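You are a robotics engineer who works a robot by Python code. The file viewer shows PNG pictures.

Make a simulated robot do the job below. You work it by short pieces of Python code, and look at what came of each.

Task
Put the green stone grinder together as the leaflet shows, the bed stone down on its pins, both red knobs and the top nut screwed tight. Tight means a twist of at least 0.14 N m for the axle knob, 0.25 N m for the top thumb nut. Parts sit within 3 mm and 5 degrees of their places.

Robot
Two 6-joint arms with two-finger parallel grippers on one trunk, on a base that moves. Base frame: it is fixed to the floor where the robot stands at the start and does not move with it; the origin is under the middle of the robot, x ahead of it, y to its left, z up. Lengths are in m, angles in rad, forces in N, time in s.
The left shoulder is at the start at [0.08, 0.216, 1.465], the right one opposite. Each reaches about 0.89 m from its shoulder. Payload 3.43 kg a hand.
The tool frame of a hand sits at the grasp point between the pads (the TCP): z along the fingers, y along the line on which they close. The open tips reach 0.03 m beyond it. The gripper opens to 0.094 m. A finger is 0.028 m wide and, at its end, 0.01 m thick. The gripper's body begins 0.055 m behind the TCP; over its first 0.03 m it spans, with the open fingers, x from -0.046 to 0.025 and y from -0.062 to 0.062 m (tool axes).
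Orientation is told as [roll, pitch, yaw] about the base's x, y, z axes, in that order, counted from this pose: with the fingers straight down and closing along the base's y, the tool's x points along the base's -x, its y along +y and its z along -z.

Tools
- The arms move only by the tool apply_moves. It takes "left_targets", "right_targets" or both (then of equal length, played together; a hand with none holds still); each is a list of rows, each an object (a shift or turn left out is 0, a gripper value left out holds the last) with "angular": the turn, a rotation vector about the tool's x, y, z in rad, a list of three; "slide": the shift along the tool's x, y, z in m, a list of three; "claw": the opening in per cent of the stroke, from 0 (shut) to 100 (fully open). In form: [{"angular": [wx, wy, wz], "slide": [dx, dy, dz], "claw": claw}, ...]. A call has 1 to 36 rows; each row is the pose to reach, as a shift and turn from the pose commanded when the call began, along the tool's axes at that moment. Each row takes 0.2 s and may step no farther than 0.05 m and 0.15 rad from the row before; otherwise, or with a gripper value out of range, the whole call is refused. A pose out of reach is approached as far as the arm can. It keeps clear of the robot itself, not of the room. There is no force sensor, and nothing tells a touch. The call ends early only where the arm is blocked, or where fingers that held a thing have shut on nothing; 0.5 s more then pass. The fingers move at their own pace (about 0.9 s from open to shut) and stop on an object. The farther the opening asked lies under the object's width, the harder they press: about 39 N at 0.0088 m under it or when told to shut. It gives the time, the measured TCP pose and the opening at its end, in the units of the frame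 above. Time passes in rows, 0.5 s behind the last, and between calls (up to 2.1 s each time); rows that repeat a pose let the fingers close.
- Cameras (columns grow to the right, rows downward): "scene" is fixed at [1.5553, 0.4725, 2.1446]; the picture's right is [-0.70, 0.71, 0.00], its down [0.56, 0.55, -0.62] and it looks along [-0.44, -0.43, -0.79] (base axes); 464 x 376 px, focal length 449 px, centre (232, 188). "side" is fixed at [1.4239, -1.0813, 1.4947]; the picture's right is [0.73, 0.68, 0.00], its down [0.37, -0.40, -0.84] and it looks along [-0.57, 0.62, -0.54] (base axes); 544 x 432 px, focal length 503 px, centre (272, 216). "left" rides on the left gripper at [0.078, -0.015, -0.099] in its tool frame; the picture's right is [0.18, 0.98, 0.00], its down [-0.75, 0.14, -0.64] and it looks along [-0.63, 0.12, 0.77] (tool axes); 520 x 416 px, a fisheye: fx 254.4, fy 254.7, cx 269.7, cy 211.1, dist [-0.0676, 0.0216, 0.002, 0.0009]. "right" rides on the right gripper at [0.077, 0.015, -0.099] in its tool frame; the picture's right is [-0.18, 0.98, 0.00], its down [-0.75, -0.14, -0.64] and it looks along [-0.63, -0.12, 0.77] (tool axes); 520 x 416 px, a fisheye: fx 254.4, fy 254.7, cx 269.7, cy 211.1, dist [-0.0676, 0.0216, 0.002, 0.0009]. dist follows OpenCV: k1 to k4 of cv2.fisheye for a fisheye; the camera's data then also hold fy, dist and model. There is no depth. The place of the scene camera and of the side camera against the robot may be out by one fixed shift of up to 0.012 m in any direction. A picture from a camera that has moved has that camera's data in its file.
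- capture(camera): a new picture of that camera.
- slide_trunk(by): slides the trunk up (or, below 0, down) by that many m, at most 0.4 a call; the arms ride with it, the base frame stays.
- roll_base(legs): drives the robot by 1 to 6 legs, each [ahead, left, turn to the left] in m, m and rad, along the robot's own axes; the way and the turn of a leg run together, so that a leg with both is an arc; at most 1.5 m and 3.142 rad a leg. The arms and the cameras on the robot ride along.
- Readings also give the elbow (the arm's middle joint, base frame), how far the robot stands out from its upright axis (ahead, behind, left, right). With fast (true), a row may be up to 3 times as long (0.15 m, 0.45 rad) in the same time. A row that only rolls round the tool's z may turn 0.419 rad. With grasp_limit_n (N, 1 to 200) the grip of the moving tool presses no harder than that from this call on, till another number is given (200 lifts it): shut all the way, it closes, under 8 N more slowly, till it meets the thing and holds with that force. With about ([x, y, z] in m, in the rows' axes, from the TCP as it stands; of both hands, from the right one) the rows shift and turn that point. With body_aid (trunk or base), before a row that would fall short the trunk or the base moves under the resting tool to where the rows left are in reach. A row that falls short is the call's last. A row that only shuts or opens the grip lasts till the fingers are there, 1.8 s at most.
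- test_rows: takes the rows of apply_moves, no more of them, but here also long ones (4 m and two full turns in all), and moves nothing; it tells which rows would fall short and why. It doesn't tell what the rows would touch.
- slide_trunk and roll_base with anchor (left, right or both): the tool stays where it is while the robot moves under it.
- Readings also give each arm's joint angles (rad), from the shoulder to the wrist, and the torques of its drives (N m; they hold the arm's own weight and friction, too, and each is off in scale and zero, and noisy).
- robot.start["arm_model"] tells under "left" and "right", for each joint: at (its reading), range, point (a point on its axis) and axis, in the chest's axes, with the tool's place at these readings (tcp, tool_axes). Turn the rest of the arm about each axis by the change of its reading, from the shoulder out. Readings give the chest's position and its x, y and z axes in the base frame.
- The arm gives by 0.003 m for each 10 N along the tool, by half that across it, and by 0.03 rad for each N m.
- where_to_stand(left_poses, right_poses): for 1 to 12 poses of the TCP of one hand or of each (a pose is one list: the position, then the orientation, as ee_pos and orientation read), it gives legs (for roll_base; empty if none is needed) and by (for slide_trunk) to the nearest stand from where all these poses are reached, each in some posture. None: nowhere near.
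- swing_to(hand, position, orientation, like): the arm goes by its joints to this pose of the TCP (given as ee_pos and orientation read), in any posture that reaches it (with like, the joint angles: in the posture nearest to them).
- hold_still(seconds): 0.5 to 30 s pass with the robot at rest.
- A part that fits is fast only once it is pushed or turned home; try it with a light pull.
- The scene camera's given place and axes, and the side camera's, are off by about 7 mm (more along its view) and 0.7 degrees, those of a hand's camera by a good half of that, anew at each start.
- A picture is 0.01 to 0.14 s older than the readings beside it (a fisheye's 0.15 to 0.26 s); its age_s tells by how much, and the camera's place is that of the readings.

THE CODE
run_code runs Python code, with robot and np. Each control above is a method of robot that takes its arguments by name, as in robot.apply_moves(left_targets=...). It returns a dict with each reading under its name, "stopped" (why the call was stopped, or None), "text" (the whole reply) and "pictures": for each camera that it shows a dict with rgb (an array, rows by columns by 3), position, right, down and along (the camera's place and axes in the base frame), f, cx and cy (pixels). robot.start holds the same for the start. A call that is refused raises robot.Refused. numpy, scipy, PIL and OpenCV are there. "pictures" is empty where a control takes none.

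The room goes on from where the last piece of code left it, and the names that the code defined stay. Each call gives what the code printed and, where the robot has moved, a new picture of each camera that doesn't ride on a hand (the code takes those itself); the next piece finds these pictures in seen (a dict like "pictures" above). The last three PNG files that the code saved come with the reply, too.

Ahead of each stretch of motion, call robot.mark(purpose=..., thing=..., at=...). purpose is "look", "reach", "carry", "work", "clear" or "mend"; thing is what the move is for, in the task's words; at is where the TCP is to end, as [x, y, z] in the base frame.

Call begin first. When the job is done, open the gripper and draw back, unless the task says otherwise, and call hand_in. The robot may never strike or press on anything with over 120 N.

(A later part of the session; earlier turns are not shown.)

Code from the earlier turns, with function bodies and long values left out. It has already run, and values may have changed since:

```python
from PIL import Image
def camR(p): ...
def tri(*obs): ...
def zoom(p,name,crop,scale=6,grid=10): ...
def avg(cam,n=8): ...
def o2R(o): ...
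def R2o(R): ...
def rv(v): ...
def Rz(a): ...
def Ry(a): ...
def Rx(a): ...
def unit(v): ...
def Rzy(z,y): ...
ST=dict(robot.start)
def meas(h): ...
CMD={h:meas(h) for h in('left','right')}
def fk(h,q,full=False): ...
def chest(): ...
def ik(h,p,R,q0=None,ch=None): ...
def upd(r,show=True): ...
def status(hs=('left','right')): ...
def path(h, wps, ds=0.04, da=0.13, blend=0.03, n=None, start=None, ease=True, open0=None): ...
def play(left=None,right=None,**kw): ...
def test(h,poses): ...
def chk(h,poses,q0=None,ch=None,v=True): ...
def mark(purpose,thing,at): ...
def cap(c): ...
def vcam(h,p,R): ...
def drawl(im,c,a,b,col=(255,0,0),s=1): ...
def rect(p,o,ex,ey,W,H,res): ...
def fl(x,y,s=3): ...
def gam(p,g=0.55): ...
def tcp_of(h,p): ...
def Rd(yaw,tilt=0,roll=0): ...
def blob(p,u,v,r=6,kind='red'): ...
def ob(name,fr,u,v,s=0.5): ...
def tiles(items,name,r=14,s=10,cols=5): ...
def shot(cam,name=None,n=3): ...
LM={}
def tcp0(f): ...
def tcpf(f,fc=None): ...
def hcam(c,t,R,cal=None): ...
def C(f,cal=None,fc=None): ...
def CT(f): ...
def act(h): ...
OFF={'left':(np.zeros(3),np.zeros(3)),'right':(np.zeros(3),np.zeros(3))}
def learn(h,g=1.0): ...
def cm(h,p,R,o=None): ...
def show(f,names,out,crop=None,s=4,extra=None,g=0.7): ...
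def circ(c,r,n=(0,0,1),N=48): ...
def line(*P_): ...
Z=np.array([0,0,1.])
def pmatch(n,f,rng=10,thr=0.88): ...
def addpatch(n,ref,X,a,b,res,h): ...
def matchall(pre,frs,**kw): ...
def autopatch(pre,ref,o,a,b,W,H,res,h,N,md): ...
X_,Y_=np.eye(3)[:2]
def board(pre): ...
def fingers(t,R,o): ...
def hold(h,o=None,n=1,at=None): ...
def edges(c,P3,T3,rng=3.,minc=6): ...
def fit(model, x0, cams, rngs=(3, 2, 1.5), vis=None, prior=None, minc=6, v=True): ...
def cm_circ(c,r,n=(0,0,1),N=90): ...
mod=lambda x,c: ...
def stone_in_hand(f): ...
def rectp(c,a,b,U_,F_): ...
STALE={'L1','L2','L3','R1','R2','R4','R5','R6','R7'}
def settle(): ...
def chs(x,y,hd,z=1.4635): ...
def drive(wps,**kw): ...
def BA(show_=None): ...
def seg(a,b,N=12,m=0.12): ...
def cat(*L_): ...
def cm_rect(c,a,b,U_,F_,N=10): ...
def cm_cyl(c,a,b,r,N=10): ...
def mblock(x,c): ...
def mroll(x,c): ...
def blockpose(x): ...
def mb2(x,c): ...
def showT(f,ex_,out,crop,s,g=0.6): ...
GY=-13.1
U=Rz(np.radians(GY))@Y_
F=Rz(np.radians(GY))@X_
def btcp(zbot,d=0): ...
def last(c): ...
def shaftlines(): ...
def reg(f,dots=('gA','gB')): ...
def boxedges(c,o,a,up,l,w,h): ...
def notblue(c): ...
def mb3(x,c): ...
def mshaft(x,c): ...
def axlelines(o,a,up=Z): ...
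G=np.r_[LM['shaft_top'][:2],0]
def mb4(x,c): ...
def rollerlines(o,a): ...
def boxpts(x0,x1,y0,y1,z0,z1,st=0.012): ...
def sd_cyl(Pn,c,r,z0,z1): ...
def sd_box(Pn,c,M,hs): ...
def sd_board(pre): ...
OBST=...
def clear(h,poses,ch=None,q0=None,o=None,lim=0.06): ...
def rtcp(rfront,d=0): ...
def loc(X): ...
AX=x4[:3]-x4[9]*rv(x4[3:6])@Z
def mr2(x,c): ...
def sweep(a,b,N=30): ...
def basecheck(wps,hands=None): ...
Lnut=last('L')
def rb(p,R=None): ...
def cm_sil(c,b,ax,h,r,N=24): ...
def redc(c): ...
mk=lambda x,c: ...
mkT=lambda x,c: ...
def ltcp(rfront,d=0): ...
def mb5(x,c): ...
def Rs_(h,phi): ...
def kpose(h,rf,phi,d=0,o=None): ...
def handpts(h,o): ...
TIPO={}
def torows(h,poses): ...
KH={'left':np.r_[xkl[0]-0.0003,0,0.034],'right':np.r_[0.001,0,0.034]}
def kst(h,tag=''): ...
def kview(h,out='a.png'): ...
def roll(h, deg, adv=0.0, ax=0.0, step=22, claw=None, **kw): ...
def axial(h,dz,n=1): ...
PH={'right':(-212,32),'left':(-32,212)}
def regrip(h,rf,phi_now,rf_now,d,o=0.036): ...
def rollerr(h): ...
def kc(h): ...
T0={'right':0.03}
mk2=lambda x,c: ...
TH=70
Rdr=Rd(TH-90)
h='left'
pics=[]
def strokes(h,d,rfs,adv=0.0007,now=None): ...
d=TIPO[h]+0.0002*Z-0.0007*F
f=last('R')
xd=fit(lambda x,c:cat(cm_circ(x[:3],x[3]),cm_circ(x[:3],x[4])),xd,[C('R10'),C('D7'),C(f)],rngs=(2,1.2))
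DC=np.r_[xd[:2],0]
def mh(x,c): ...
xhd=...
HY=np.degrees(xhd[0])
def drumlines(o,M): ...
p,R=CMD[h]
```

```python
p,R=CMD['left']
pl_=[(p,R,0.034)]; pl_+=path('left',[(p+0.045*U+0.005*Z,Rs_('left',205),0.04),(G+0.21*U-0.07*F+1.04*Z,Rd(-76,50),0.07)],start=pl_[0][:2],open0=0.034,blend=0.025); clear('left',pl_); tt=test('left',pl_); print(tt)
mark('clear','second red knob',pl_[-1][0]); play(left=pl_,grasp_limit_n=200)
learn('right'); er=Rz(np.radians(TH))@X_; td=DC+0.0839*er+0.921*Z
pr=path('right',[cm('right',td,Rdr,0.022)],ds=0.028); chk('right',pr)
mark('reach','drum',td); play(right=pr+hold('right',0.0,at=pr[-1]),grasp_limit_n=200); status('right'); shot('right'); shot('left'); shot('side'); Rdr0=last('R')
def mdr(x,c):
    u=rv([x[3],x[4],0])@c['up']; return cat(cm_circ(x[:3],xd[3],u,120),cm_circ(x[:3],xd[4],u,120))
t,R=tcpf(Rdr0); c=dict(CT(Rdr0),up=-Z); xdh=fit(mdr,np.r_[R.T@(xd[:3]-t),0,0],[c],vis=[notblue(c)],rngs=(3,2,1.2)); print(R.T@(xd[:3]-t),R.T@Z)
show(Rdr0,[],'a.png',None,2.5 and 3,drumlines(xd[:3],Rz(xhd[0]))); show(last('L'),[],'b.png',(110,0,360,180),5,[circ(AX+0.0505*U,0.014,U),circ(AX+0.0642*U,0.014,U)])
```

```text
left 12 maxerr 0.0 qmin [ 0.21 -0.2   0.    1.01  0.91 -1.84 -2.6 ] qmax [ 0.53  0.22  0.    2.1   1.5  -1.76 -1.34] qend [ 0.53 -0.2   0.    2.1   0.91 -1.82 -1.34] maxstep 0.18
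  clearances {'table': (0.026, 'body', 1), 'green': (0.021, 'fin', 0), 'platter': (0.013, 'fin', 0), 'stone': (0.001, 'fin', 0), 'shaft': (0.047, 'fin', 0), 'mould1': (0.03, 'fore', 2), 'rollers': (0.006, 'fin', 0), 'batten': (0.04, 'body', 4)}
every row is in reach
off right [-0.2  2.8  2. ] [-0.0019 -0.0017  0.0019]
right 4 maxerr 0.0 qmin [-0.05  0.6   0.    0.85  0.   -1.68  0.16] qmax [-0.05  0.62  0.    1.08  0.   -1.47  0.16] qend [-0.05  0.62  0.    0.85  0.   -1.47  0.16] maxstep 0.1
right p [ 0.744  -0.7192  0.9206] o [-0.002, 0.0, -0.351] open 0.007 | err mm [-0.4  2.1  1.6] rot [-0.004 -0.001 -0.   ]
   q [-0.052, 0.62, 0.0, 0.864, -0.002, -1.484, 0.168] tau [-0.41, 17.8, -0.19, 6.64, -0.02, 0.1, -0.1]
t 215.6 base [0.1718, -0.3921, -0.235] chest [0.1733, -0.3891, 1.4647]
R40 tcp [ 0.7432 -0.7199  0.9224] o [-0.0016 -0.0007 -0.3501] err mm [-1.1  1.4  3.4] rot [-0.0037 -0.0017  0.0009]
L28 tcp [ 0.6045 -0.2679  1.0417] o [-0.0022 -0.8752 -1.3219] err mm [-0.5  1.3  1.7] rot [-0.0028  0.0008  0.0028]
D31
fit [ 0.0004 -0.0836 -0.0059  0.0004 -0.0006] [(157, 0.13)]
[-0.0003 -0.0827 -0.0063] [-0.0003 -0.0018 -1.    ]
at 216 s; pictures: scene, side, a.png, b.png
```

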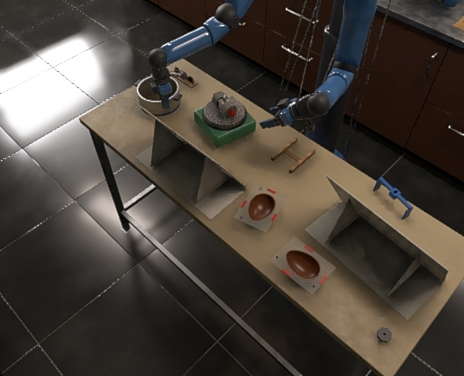

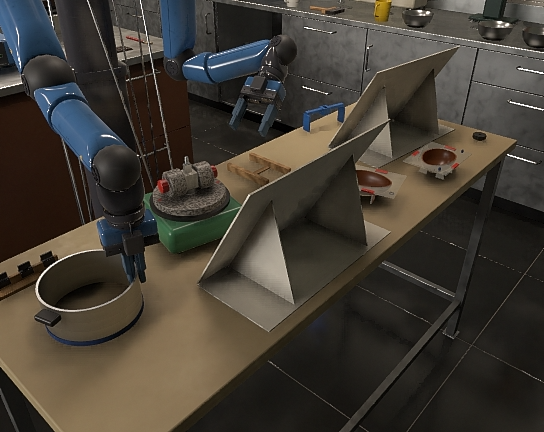

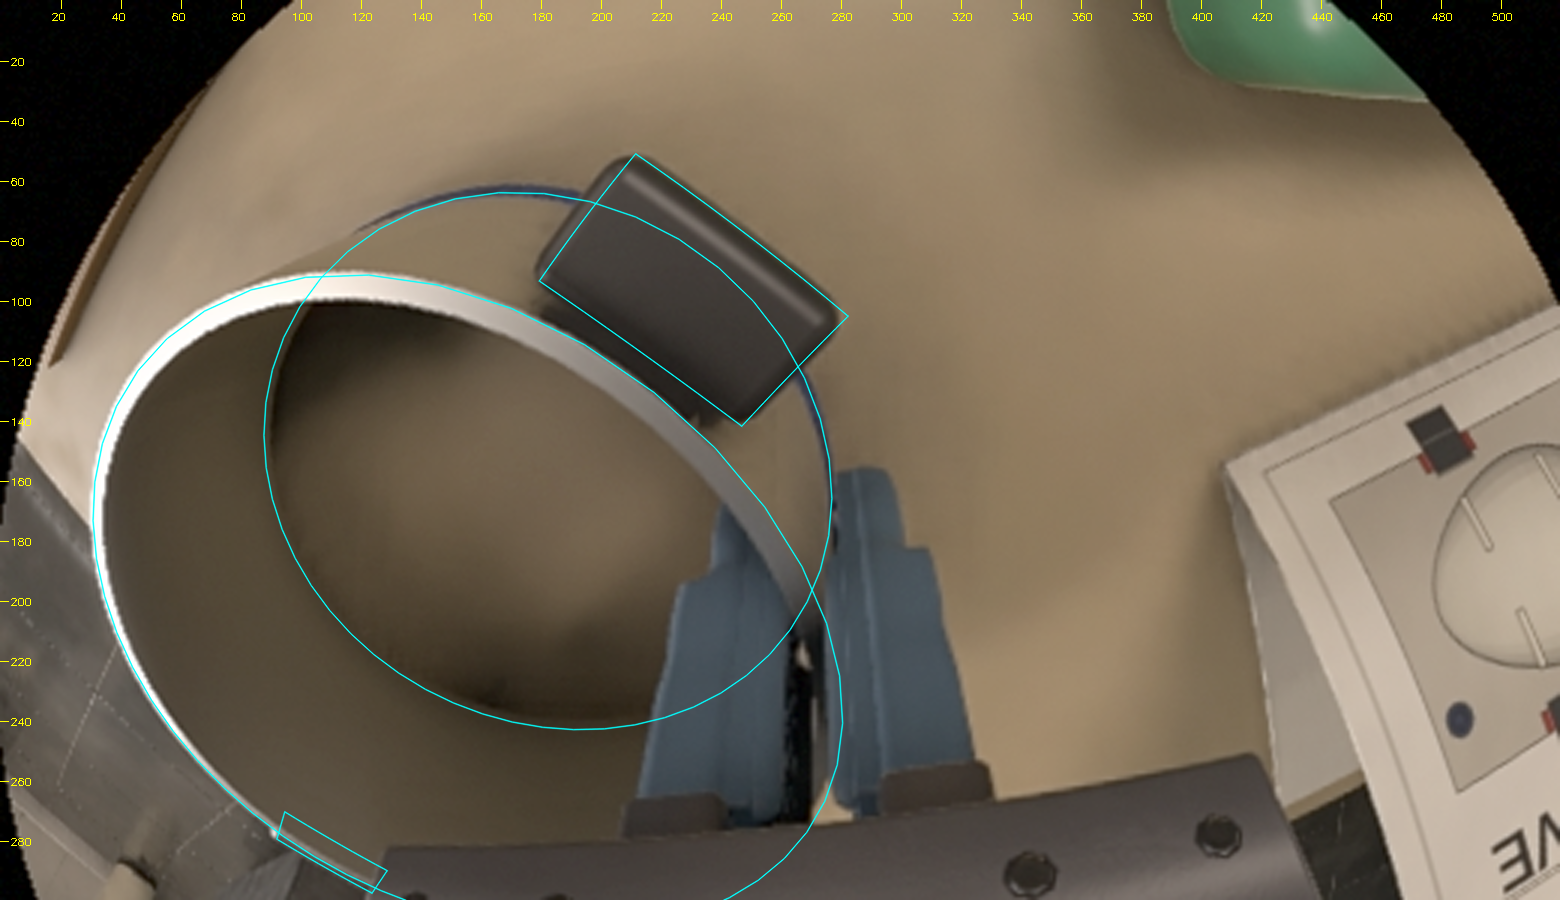

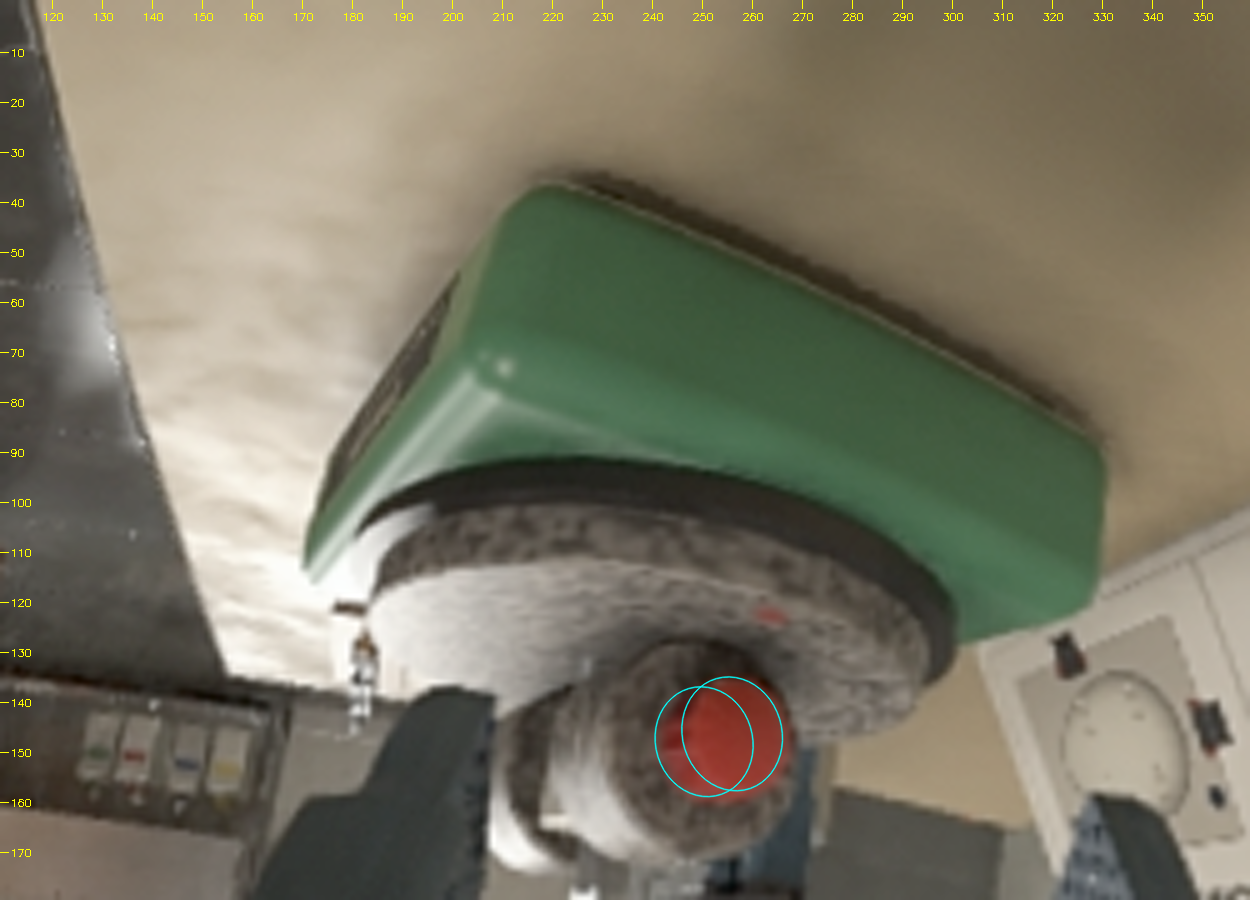

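```python
p,R=CMD['right']; OBST.pop('drum')
pr=path('right',[(p+0.05*Z,R),(p+[-0.008,0.005,0.13],Rd(-22,5))],ds=0.03); chk('right',pr)
mark('carry','drum',G+0.0839*(Rz(np.radians(39))@X_)+0.999*Z); play(right=pr); status('right'); shot('right'); f=last('R'); STALE.add(f)
c=dict(CT(f),up=-Z); xdh2=fit(mdr,xdh,[c],vis=[notblue(c)],rngs=(5,3,2,1.2))
showT(f,[circ(xdh2[:3],r_,rv([*xdh2[3:],0])@Z) for r_ in xd[3:]],'a.png',(0,30,330,290),4);
```

```text
right 6 maxerr 0.0 qmin [-0.06  0.54  0.    0.91 -0.02 -1.86  0.16] qmax [-0.05  0.61  0.    1.4   0.   -1.52  0.2 ] qend [-0.06  0.54  0.    1.4  -0.02 -1.86  0.2 ] maxstep 0.12
right p [ 0.7377 -0.7133  1.0514] o [0.009, -0.085, -0.388] open 0.007 | err mm [1.3 3.  2.4] rot [ 0.009 -0.001 -0.003]
   q [-0.063, 0.539, 0.0, 1.407, -0.009, -1.861, 0.209] tau [-0.23, 19.7, -0.31, 7.18, -0.26, 0.2, -0.06]
t 217.3 base [0.1717, -0.3921, -0.235] chest [0.1739, -0.3893, 1.4647]
R41 tcp [ 0.7353 -0.7145  1.0518] o [ 0.0083 -0.0859 -0.3856] err mm [-1.1  1.8  2.8] rot [ 0.0082 -0.0018 -0.0009]
fit [-0.0003 -0.0822 -0.005  -0.021  -0.0025] [(130, 0.14)]
at 217 s; pictures: scene, side, a.png
```

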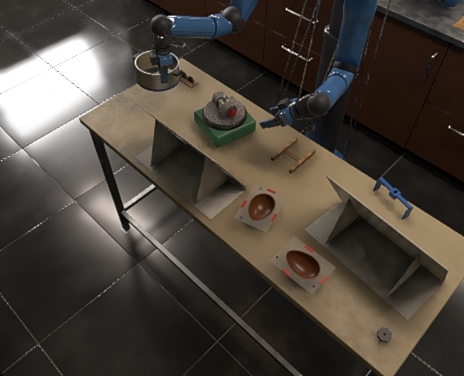

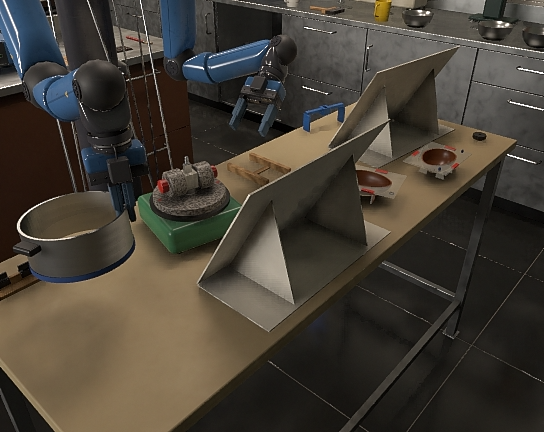

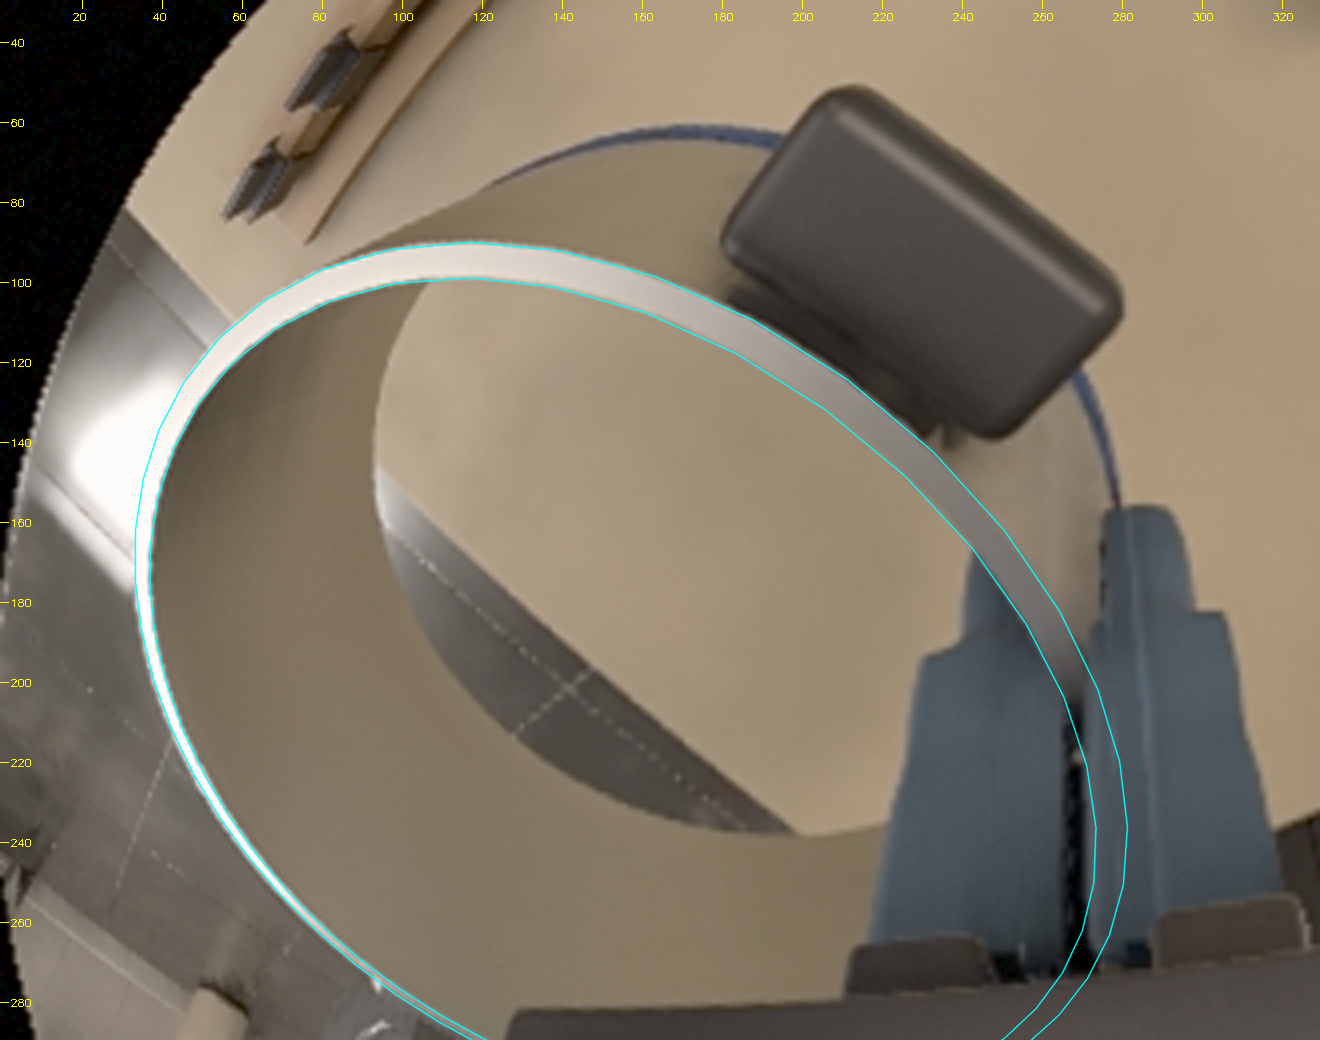

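```python
learn('right')
ud=rv([*xdh2[3:],0])@(-Z); ad=tcpf(Rdr0)[1].T@(Rz(xhd[0])@X_); ad=unit(ad-ud*(ad@ud)); Md=np.stack([ad,np.cross(ud,ad),ud],1); od=xdh2[:3]
def dpose(bot,yaw,tilt=0):
    M=rv(np.radians(tilt)*(Rz(np.radians(15))@(-Y_)))@Rz(np.radians(yaw)); R=M@Md.T; return cm('right',np.array(bot)+0.077*M[:,2]-R@od,R)
DY=GY+90
pr=path('right',[dpose([0.69,-0.73,1.035],101,9),dpose([0.65,-0.60,1.047],87,10),dpose(G+1.045*Z-0.012*Y_,DY+1,10),dpose(G+1.005*Z,DY,2.5),dpose(G+0.975*Z,DY,0),dpose(G+0.953*Z,DY,0)],ds=0.03,blend=0.018); clear('right',pr); print(test('right',pr))
ring=np.vstack([circ(od-0.077*ud,r_,ud,90) for r_ in(0.082,0.087)])
for n in('shaft','rollers','stone','egg'): print(n,[round(float(OBST[n](ring@(rv(OFF['right'][1])@ps[1]).T+ps[0]+OFF['right'][0]).min()),3) for ps in pr])
```

```text
off right [0.1 2.4 2.6] [ 0.0087 -0.0015 -0.0021]
right 15 maxerr 0.0185 qmin [-0.59  0.42  0.    1.36 -0.03 -2.01  0.23] qmax [-0.07  0.53  0.    1.81  0.03 -1.89  1.24] qend [-0.59  0.51  0.    1.36 -0.01 -1.9   1.24] maxstep 0.14
  clearances {'stone': (0.046, 'fin', 14), 'shaft': (0.051, 'body', 14), 'rollers': (0.012, 'fin', 14)}
right hand would fall short: row 4, 5, 6, 7, 8, 9, 10, 11, 12 (row 4: joint 5 at its end (1 is at the shoulder); short by 0.025 m and 0.035 rad; another posture of the arm reaches the last pose; with body_aid the robot looks for a place from which the rows are in reach)
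shaft [0.206, 0.184, 0.162, 0.135, 0.103, 0.072, 0.042, 0.02, 0.018, 0.04, 0.062, 0.069, 0.073, 0.073, 0.073]
rollers [0.157, 0.138, 0.12, 0.099, 0.072, 0.05, 0.039, 0.041, 0.044, 0.046, 0.044, 0.033, 0.026, 0.024, 0.026]
stone [0.141, 0.128, 0.121, 0.111, 0.098, 0.093, 0.092, 0.09, 0.088, 0.087, 0.08, 0.066, 0.047, 0.023, 0.009]
egg [0.128, 0.128, 0.132, 0.133, 0.134, 0.138, 0.146, 0.154, 0.16, 0.166, 0.165, 0.152, 0.137, 0.123, 0.116]
at 217 s; pictures: scene, side
```

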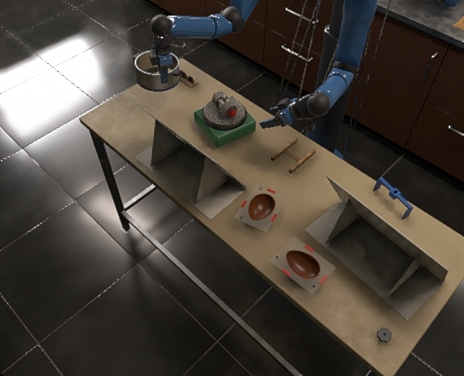

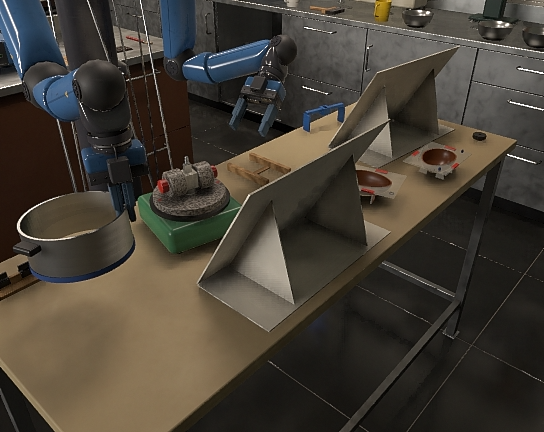

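```python
cp,cR=chest(); ch2=(cp+0.04*Z,cR); s0=(CMD['right'][0]+0.04*Z,CMD['right'][1])
wp=lambda:[dpose([0.705,-0.73,1.04],97,8),dpose([0.675,-0.60,1.046],82,10),dpose(G+1.042*Z-0.014*Y_+0.012*X_,DY,10),dpose(G+1.005*Z+0.002*X_,DY,3),dpose(G+0.975*Z,DY,0),dpose(G+0.953*Z,DY,0)]
pr=path('right',wp(),ds=0.03,blend=0.018,start=s0); qs=clear('right',pr,ch=ch2); print(qs[:,5].round(2))
for n in('shaft','rollers','stone','egg'): print(n,[round(float(OBST[n](ring@(rv(OFF['right'][1])@ps[1]).T+ps[0]+OFF['right'][0]).min()),3) for ps in pr])
```

```text
right 14 maxerr 0.0 qmin [-0.59  0.45  0.    1.26 -0.02 -1.96  0.26] qmax [-0.08  0.53  0.    1.66  0.02 -1.78  1.24] qend [-0.59  0.5   0.    1.26 -0.01 -1.78  1.24] maxstep 0.12
  clearances {'stone': (0.046, 'fin', 13), 'shaft': (0.051, 'body', 13), 'rollers': (0.012, 'fin', 13)}
[-1.87 -1.9  -1.92 -1.93 -1.94 -1.94 -1.95 -1.95 -1.96 -1.94 -1.93 -1.89
 -1.82 -1.78]
shaft [0.202, 0.172, 0.142, 0.109, 0.077, 0.046, 0.019, 0.012, 0.029, 0.053, 0.066, 0.072, 0.073, 0.073]
rollers [0.159, 0.133, 0.106, 0.079, 0.055, 0.039, 0.035, 0.038, 0.041, 0.039, 0.032, 0.026, 0.024, 0.026]
stone [0.152, 0.134, 0.117, 0.102, 0.094, 0.091, 0.088, 0.085, 0.084, 0.078, 0.065, 0.047, 0.023, 0.009]
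egg [0.137, 0.128, 0.122, 0.119, 0.12, 0.126, 0.134, 0.142, 0.151, 0.155, 0.148, 0.136, 0.123, 0.116]
at 217 s; pictures: none, as the robot has not moved
```

```python
def trunk(by):
    z0=ST['chest position'][2]; old={h:meas(h)[0] for h in CMD}; t0=ST['trunk travel left (down, up)'][1]; r=upd(robot.slide_trunk(by=by)); dz=t0-ST['trunk travel left (down, up)'][1]; print('trunk',dz,ST['chest position'][2]-z0)
    for h in CMD: CMD[h]=(CMD[h][0]+dz*Z,CMD[h][1])
trunk(0.04); status()
wp=lambda:[dpose([0.705,-0.73,1.042],97,8),dpose([0.675,-0.60,1.051],82,10.5),dpose(G+1.046*Z-0.014*Y_+0.012*X_,DY,10.5),dpose(G+1.005*Z+0.002*X_,DY,3),dpose(G+0.977*Z,DY,0),dpose(G+0.956*Z,DY,0)]
pr=path('right',wp(),ds=0.028,blend=0.018); tt=test('right',pr); print(tt)
if 'every' in tt:
    play(right=pr); settle(); status('right'); shot('right'); shot('left'); shot('side'); shot('scene')
    f=last('R'); matchall('egp',[f,last('L')]); matchall('gs',[f]); BA()
    c=dict(CT(f),up=-Z); xdh3=fit(mdr,xdh2,[c],vis=[notblue(c)],rngs=(3,2,1.2))
    t,R=tcpf(f); u3=R@rv([*xdh3[3:],0])@(-Z); top=t+R@xdh3[:3]; print('up',u3,'bottom',(top-0.077*u3-G)*1000,'yaw',np.degrees(np.arctan2((R@ad)[1],(R@ad)[0])))
    ex_=[circ(top-0.077*u3,0.082,u3),circ(top-0.077*u3,0.087,u3)]
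    show(f,['gA','gB'],'a.png',(0,20,400,290),4,ex_+[circ(G+0.928*Z,0.09)])
    a_=show(last('L'),['gB'],'b.png',(160,40,320,140),6,ex_[1:]+[circ(G+0.928*Z,0.09)]); b=show(last('D'),[],'b.png',(125,130,245,230),6,ex_[1:]); Image.fromarray(np.hstack([a_,b])).save('b.png')
```

```text
trunk 0.039999999999999994 0.0405000000000002
left p [ 0.6065 -0.2664  1.0805] o [-0.006, -0.873, -1.321] open 0.0705 | err mm [1.5 2.9 0.5] rot [-0.001  0.004  0.001]
   q [0.543, -0.194, 0.0, 2.103, 0.915, -1.833, -1.342] tau [-1.53, 5.26, -1.07, 7.33, 0.91, 0.19, 0.14]
right p [ 0.737  -0.7141  1.09  ] o [0.0, -0.087, -0.385] open 0.007 | err mm [0.6 2.2 1. ] rot [ 0.     0.    -0.001]
   q [-0.066, 0.541, 0.0, 1.403, -0.019, -1.861, 0.209] tau [-0.54, 19.21, 0.0, 7.43, -0.42, 0.06, -0.05]
t 218.4 base [0.1717, -0.3921, -0.235] chest [0.1744, -0.3889, 1.5052]
every row is in reach
right p [ 0.689  -0.4389  1.0245] o [-0.026, -0.009, -0.891] open 0.007 | err mm [-0.1  1.4  0.9] rot [-0.003 -0.005 -0.002]
   q [-0.595, 0.501, 0.0, 1.264, -0.017, -1.785, 1.244] tau [-0.24, 18.12, -0.17, 7.37, -0.11, -0.21, -0.02]
t 222.3 base [0.1718, -0.3921, -0.235] chest [0.174, -0.3885, 1.5052]
R42 tcp [ 0.6879 -0.4388  1.0249] o [-0.0258 -0.0096 -0.8884] err mm [-1.2  1.5  1.2] rot [-0.0038 -0.0055  0.0011]
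L29 tcp [ 0.6055 -0.2666  1.0811] o [-0.0032 -0.8742 -1.3222] err mm [0.5 2.7 1.1] rot [-0.002   0.0016  0.0018]
D32
S7
egp R42 15; egp L29 31; 
gs R42 0; 
cost 105.7 n 1694
L [ 2.5  5.4 -5.  -0.5  0.3  0.4] +- [0.2 0.3 0.3 0.6 0.7 0.7]
R [-2.  -3.4  0.4 -2.4  6.5 -1.4] +- [0.1 0.3 0.3 0.7 0.6 0.6]
  big egpR1_6 L20 [1.6 2.5]
fit [-0.0002 -0.0829 -0.004  -0.0152  0.0018] [(139, 0.13)]
up [0.0035 0.0122 0.9999] bottom [ -1.4039  -1.7737 953.7777] yaw 77.03859329249964
at 222 s; pictures: scene, side, a.png, b.png
```

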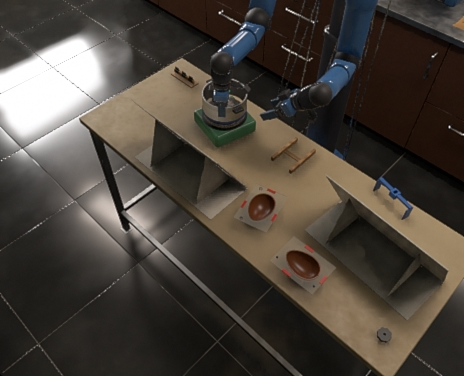

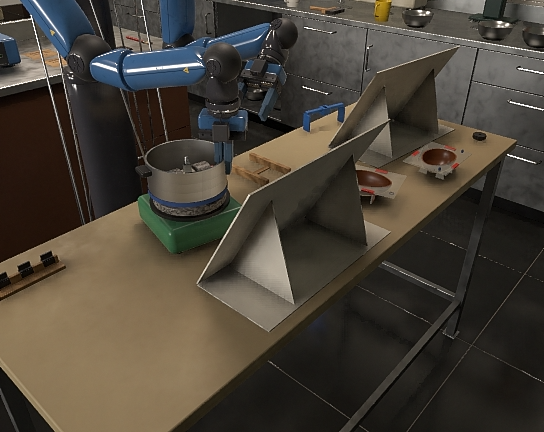

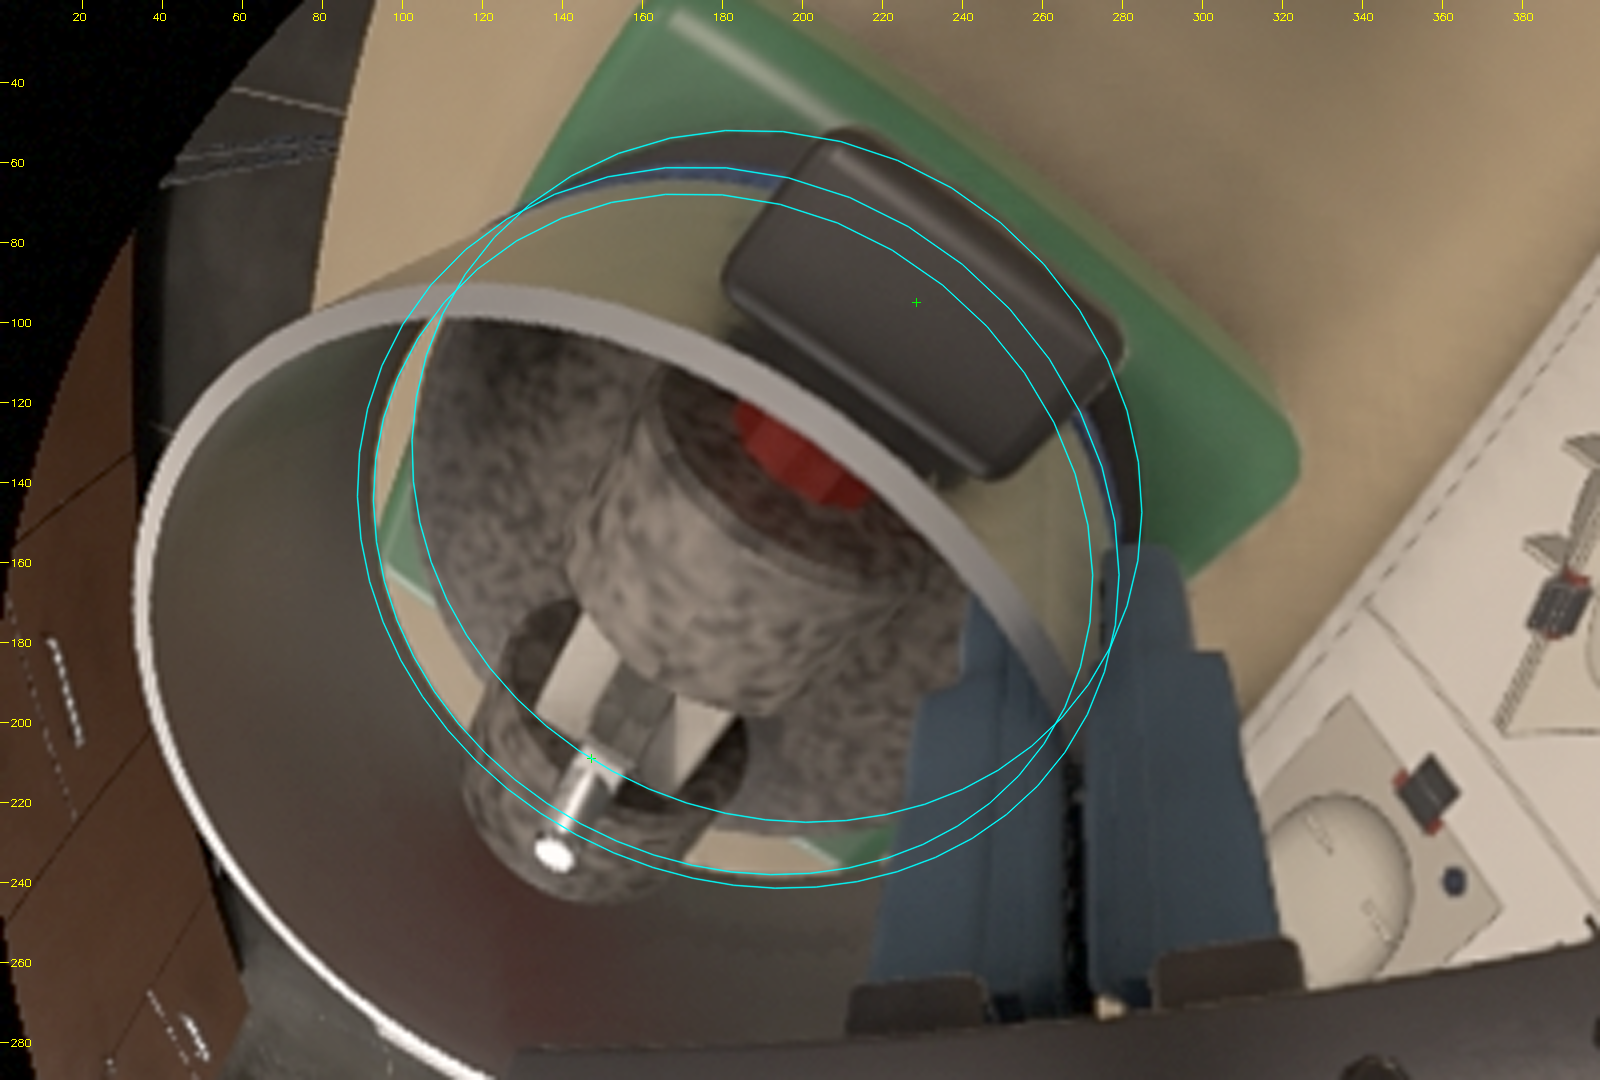

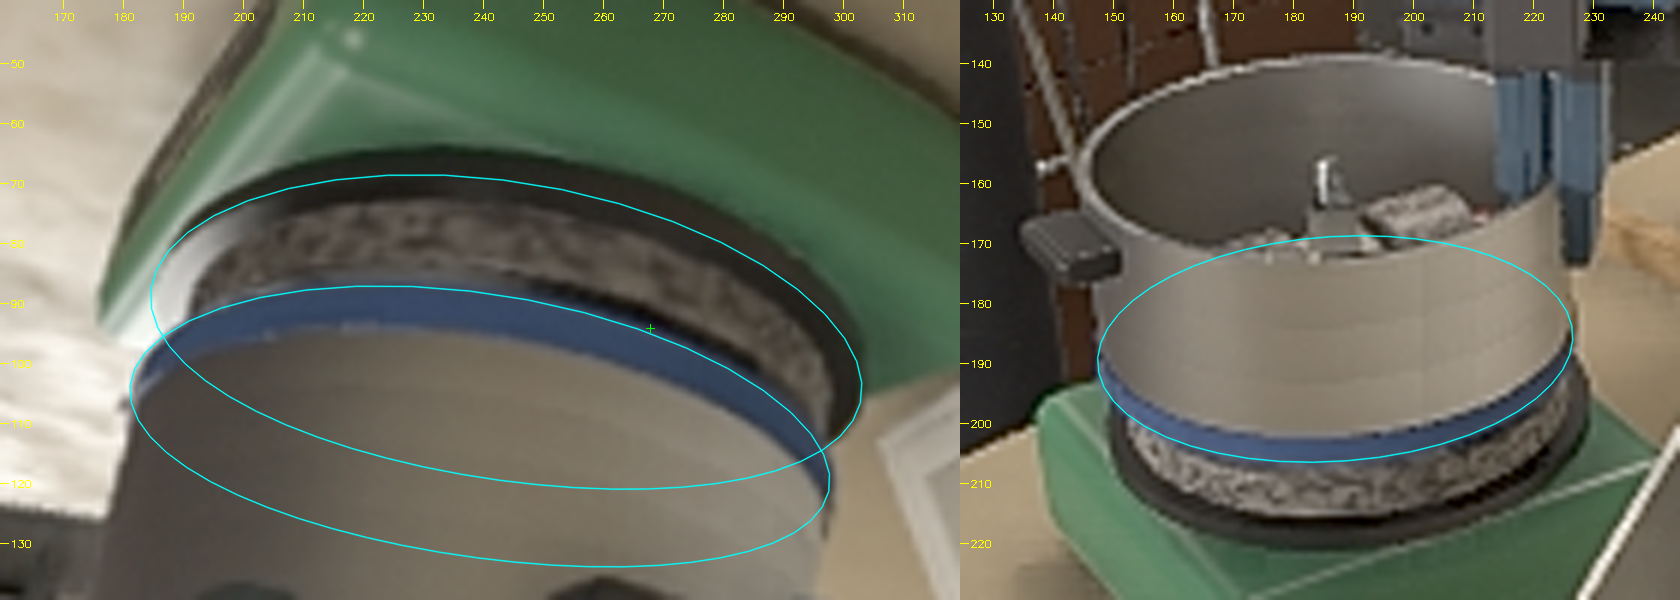

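```python
def arc(c,r,u,a0,a1,N=60):
    t=np.radians(np.linspace(a0,a1,N))[:,None]; a=unit(X_-u*(u@X_)); b=np.cross(u,a); return c+r*(np.cos(t)*a+np.sin(t)*b),-np.sin(t)*a+np.cos(t)*b
def mdb(x,c):
    u=unit([x[3],x[4],1]); b=x[:3]
    if c['k']=='R': return cat(arc(b,0.082,u,180,335),cm_circ(b+x[5]*u,xd[3],u,100),cm_circ(b+x[5]*u,xd[4],u,100))
    if c['k']=='L': return arc(b,x[6],u,35,165)
    return cat(arc(b,x[6],u,-110,35),arc(b+x[5]*u,xd[3],u,100,220))
cams=[dict(C(last(k)),k=k) for k in 'RLD']
xw=fit(mdb,np.r_[top-0.077*u3,u3[:2],0.077,0.087],cams,vis=[notblue(cams[0]),None,None],rngs=(2,1.2),prior=[.003]*3+[.02,.02,.001,.001])
xs=fit(lambda x,c:cat(arc(np.r_[x,0.9435],0.0803,Z,180,230),arc(np.r_[x,0.9435],0.0803,Z,290,320),arc(np.r_[x,0.928],0.09,Z,95,140),arc(np.r_[x,0.928],0.09,Z,25,50)),G[:2],[cams[0]],rngs=(2,1.2))
print('stone by dots',(LM['gA']+LM['gB'])/2,'drum-stone mm',(xw[:2]-xs)*1000)
```

```text
fit [ 0.6247 -0.4911  0.9544  0.0007  0.0108  0.0769  0.0894] [(160, 0.13), (50, 0.27), (103, 0.17)]
fit [ 0.6261 -0.4899] [(213, 0.33)]
stone by dots [ 0.6264 -0.4897  0.9442] drum-stone mm [-1.4189 -1.129 ]
at 222 s; pictures: none, as the robot has not moved
```

```python
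p,R=CMD['right']; dR=rv([0.009,-0.001,0]); b=xw[:3]; p1=b+dR@(p-b)+[0.0015,0.0012,0]; R1=dR@R
play(right=[(p1-dz*Z,R1) for dz in(0.002,0.006,0.010,0.0145)]); status('right'); settle(); shot('right'); f=last('R')
c=dict(CT(f),up=-Z); xdh4=fit(mdr,xdh3,[c],vis=[notblue(c)],rngs=(4,2,1.2)); status('right')
shot('left'); show(last('L'),[],'b.png',(160,40,320,140),6)
```

```text
right p [ 0.6905 -0.4382  1.0097] o [-0.027, -0.001, -0.891] open 0.007 | err mm [-0.1  1.5  0.1] rot [-0.007  0.002 -0.002]
   q [-0.59, 0.506, 0.0, 1.213, -0.01, -1.742, 1.243] tau [-0.02, 18.93, 0.02, 7.19, -0.09, -0.18, 0.0]
t 223.4 base [0.1718, -0.3921, -0.235] chest [0.1741, -0.3885, 1.5052]
R43 tcp [ 0.6907 -0.4383  1.0112] o [-0.026  -0.0027 -0.8884] err mm [0.2 1.3 1.6] rot [-0.0075  0.0001  0.001 ]
fit [-0.0002 -0.083  -0.0039 -0.0147  0.0023] [(139, 0.14)]
right p [ 0.6906 -0.4382  1.01  ] o [-0.027, -0.001, -0.891] open 0.007 | err mm [0.  1.5 0.4] rot [-0.007  0.002 -0.002]
   q [-0.59, 0.506, 0.0, 1.213, -0.01, -1.742, 1.243] tau [-0.3, 18.51, -0.04, 7.35, -0.1, -0.17, -0.02]
t 223.9 base [0.1718, -0.3921, -0.235] chest [0.174, -0.3885, 1.5052]
L30 tcp [ 0.6054 -0.2666  1.0811] o [-0.0032 -0.8742 -1.3222] err mm [0.4 2.7 1.1] rot [-0.002   0.0016  0.0018]
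at 224 s; pictures: scene, side, b.png
```

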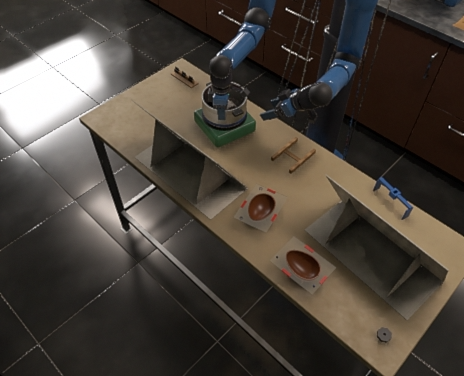

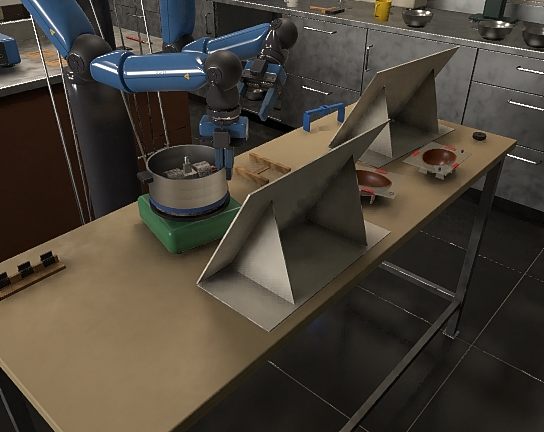

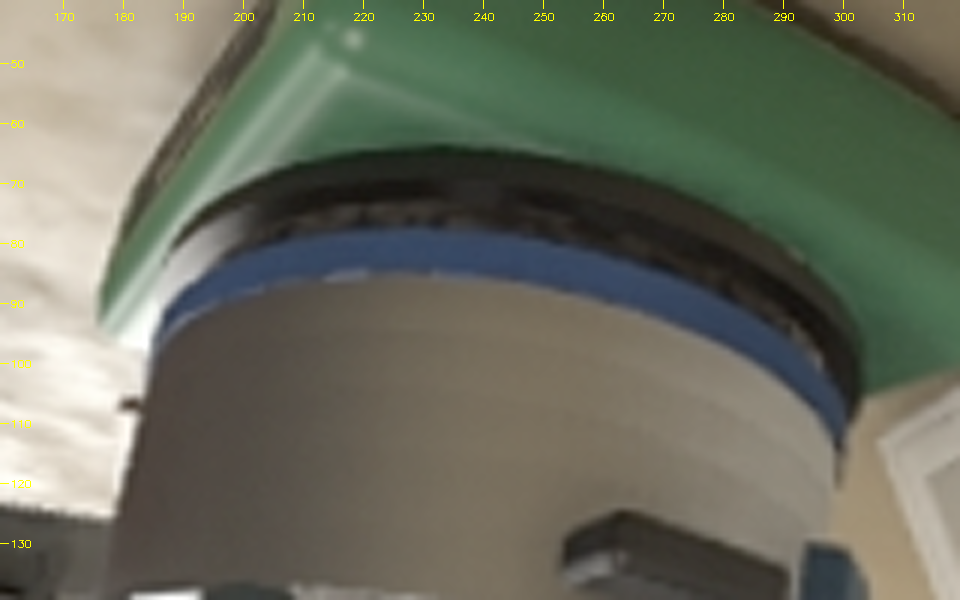

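```python
p,R=CMD['right']
play(right=[(p-dz*Z,R) for dz in(0.004,0.008,0.011,0.013)]); settle(); status('right'); shot('right'); shot('left'); shot('side'); f=last('R')
c=dict(CT(f),up=-Z); xdh4=fit(mdr,xdh3,[c],vis=[notblue(c)],rngs=(4,2,1.2))
cams=[dict(C(last(k)),k=k) for k in 'RLD']
def mdc(x,c):
    u=unit([x[3],x[4],1]); b=x[:3]
    if c['k']=='R': return cat(cm_circ(b+0.077*u,xd[3],u,100),cm_circ(b+0.077*u,xd[4],u,100))
    return cat(cm_circ(b+0.077*u,xd[3],u,100),cm_circ(b+0.077*u,xd[4],u,100))
xw2=fit(mdc,[0.6262,-0.4898,0.928,0,0],cams,vis=[notblue(c) for c in cams],rngs=(2,1.2))
a_=show(last('L'),[],'b.png',(160,40,320,180),6); b=show(last('D'),[],'b.png',(125,130,245,235),8); Image.fromarray(np.hstack([a_,b])).save('b.png')
```

```text
right p [ 0.6914 -0.439   0.9991] o [-0.028, 0.001, -0.891] open 0.007 | err mm [0.8 0.7 2.5] rot [-0.006  0.004 -0.002]
   q [-0.592, 0.51, 0.0, 1.171, -0.01, -1.707, 1.244] tau [-0.35, 15.66, -0.1, 5.49, 0.01, 0.11, -0.02]
t 225.5 base [0.1717, -0.3921, -0.235] chest [0.1722, -0.3886, 1.5056]
R44 tcp [ 0.6895 -0.4366  0.9993] o [-0.0277 -0.0019 -0.8887] err mm [-1.   3.1  2.7] rot [-0.008   0.0019  0.0008]
L31 tcp [ 0.6045 -0.2669  1.0812] o [-0.0044 -0.8756 -1.3203] err mm [-0.5  2.3  1.2] rot [-0.0035  0.002   0.0027]
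D33
fit [-0.0002 -0.083  -0.0039 -0.0138  0.0027] [(137, 0.12)]
fit [ 0.6271 -0.4892  0.93    0.0025 -0.0004] [(113, 0.17), (102, 0.31), (125, 0.26)]
at 226 s; pictures: scene, side, b.png
```

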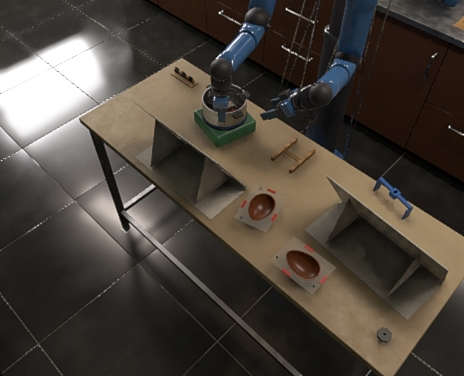

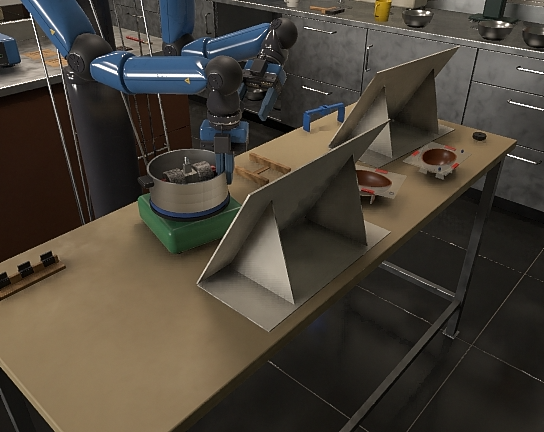

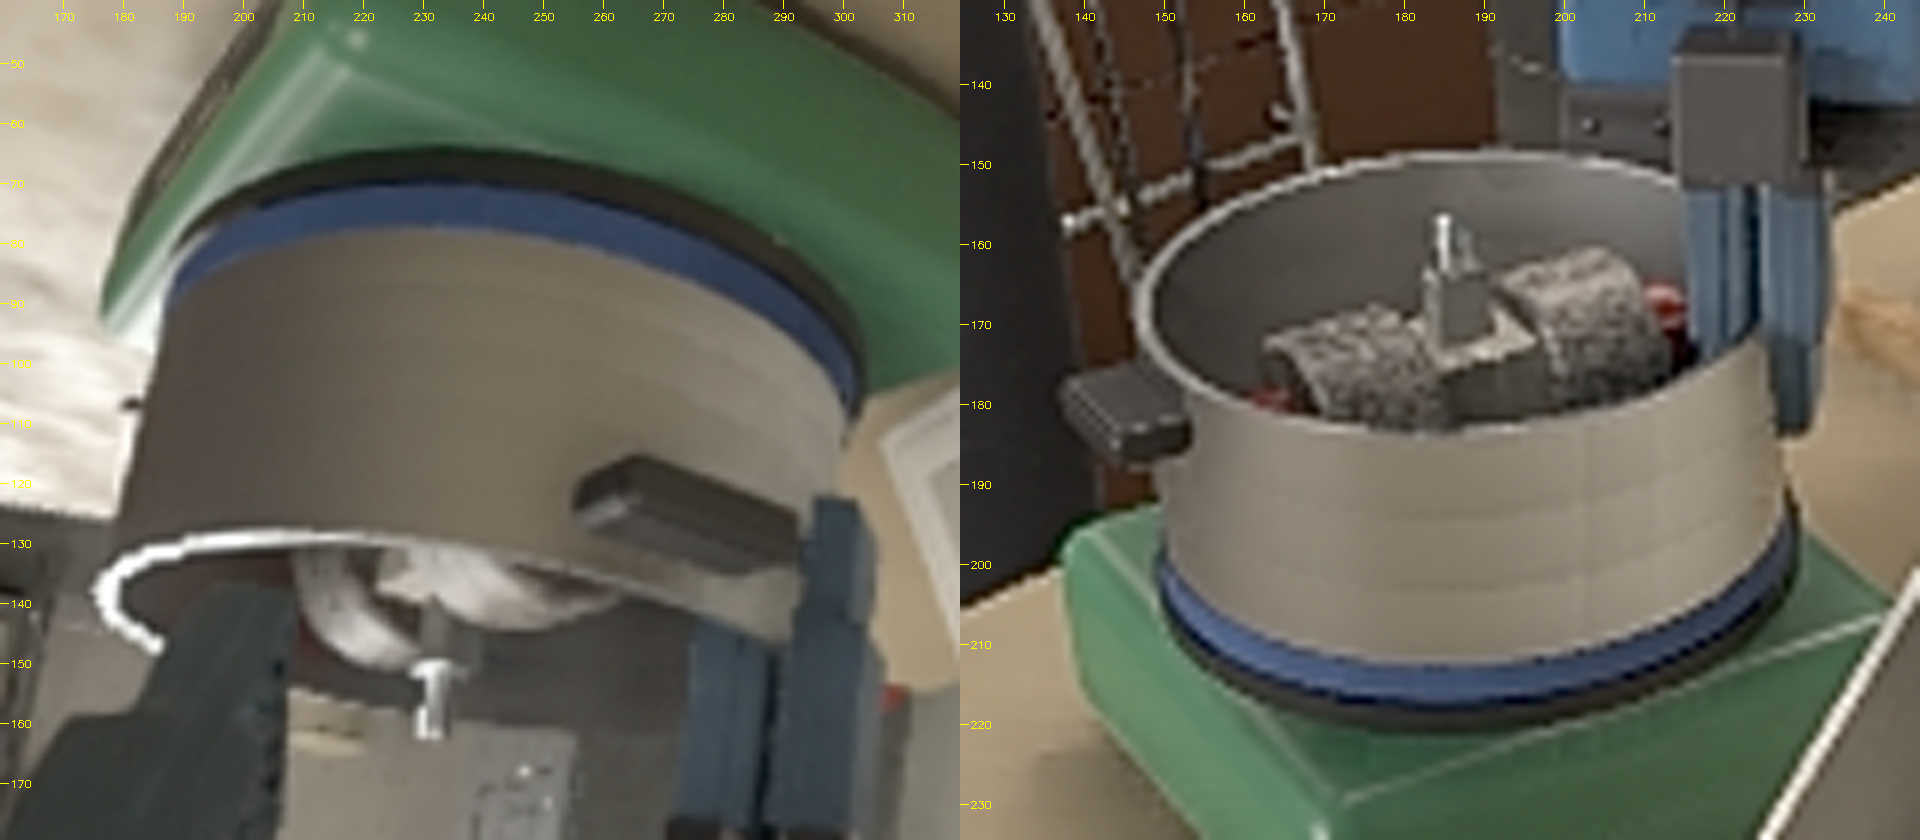

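```python
OBST['drum']=lambda Pn:np.minimum(np.maximum(sd_cyl(Pn,G,0.087,0.92,1.007),-sd_cyl(Pn,G,0.081,0.5,1.5)),np.minimum(*[sd_box(Pn,G+s*0.097*U+0.994*Z,Rz(np.radians(GY)),[0.02,0.011,0.006]) for s in(-1,1)]))
p,R=CMD['right']
pr=[(p+0.0015*Z,R,None),(p+0.0015*Z,R,0.018)]; pr+=path('right',[(p+0.065*Z,R,0.02),rb([0.47,0.0,1.10],Rd(-5,14,15))+(0.03,),rb([0.42,-0.15,1.10],Rd(15,20,-25))+(0.04,)],start=pr[-1][:2],open0=0.018,blend=0.02); clear('right',pr); print(test('right',pr))
basecheck([(0.07,0.50,-10),(0.44,0.85,-57)],{'left':CMD['left'],'right':pr[-1]})
NT=LM['nut']; mn=lambda x,c:cm_sil(c,x[:3],Z,x[3],x[4]); ob('nut',Lnut,207,124.2,0.4); ob('rollerL',Lnut,217.3,179.4,0.4); ob('rollerL','L16',265.4,146.9,0.3); BA(['nut','scraper']); NT=LM['nut']
E=chs(0.44,0.85,-57,1.505); x,y,hh=ST['robot x, y, heading']; s0=(E[0]*[1,1,0]+E[1]@Rz(-hh)@(CMD['left'][0]-[x,y,0]),E[1]@Rz(-hh)@CMD['left'][1]); print(s0[0])
Rn=Rd(-110); tn=np.array([NT[0],NT[1],0.885])
pl_=path('left',[([0.89,0.56,1.0],Rd(-115,15)),(tn+0.05*Z,Rn,0.06),(tn,Rn)],start=s0); clear('left',pl_,ch=E);
```

```text
right 16 maxerr 0.0 qmin [-0.58 -0.12  0.    1.18 -0.16 -1.94 -0.52] qmax [-0.16  0.51  0.    2.3   0.04 -1.7   1.24] qend [-0.16 -0.12  0.    2.3   0.04 -1.83 -0.52] maxstep 0.18
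  clearances {'green': (0.048, 'fin', 1), 'platter': (0.04, 'fin', 1), 'stone': (0.024, 'fin', 1), 'shaft': (0.024, 'fin', 5), 'rollers': (0.005, 'fin', 1), 'drum': (-0.002, 'fin', 0)}
every row is in reach
leg gap 0.046 ymax 1.32 {('left', 'leaf'): 0.069, ('right', 'shaft'): 0.074, ('right', 'rollers'): 0.087, ('right', 'drum'): 0.059}
cost 106.0 n 1700
L [ 2.5  5.4 -5.  -0.5  0.3  0.4] +- [0.2 0.2 0.3 0.6 0.7 0.7]
R [-2.  -3.4  0.4 -2.4  6.5 -1.5] +- [0.1 0.3 0.3 0.7 0.6 0.6]
  big egpR1_6 L20 [1.6 2.5]
nut [0.9047 0.4532 0.8684] [1.  1.3 1.4]
scraper [0.4777 0.2019 0.9178] [0.5 0.6 0.6]
[0.8387 0.6406 1.08  ]
left 11 maxerr 0.0 qmin [-0.08 -0.17  0.    0.79 -0.   -1.81 -1.32] qmax [ 0.49  0.52  0.    2.08  0.85 -1.31 -0.84] qend [-0.08  0.52  0.    0.79 -0.   -1.31 -0.84] maxstep 0.24
  clearances {'table': (0.002, 'fin', 10), 'leaf': (0.054, 'fore', 10)}
at 226 s; pictures: scene, side
```

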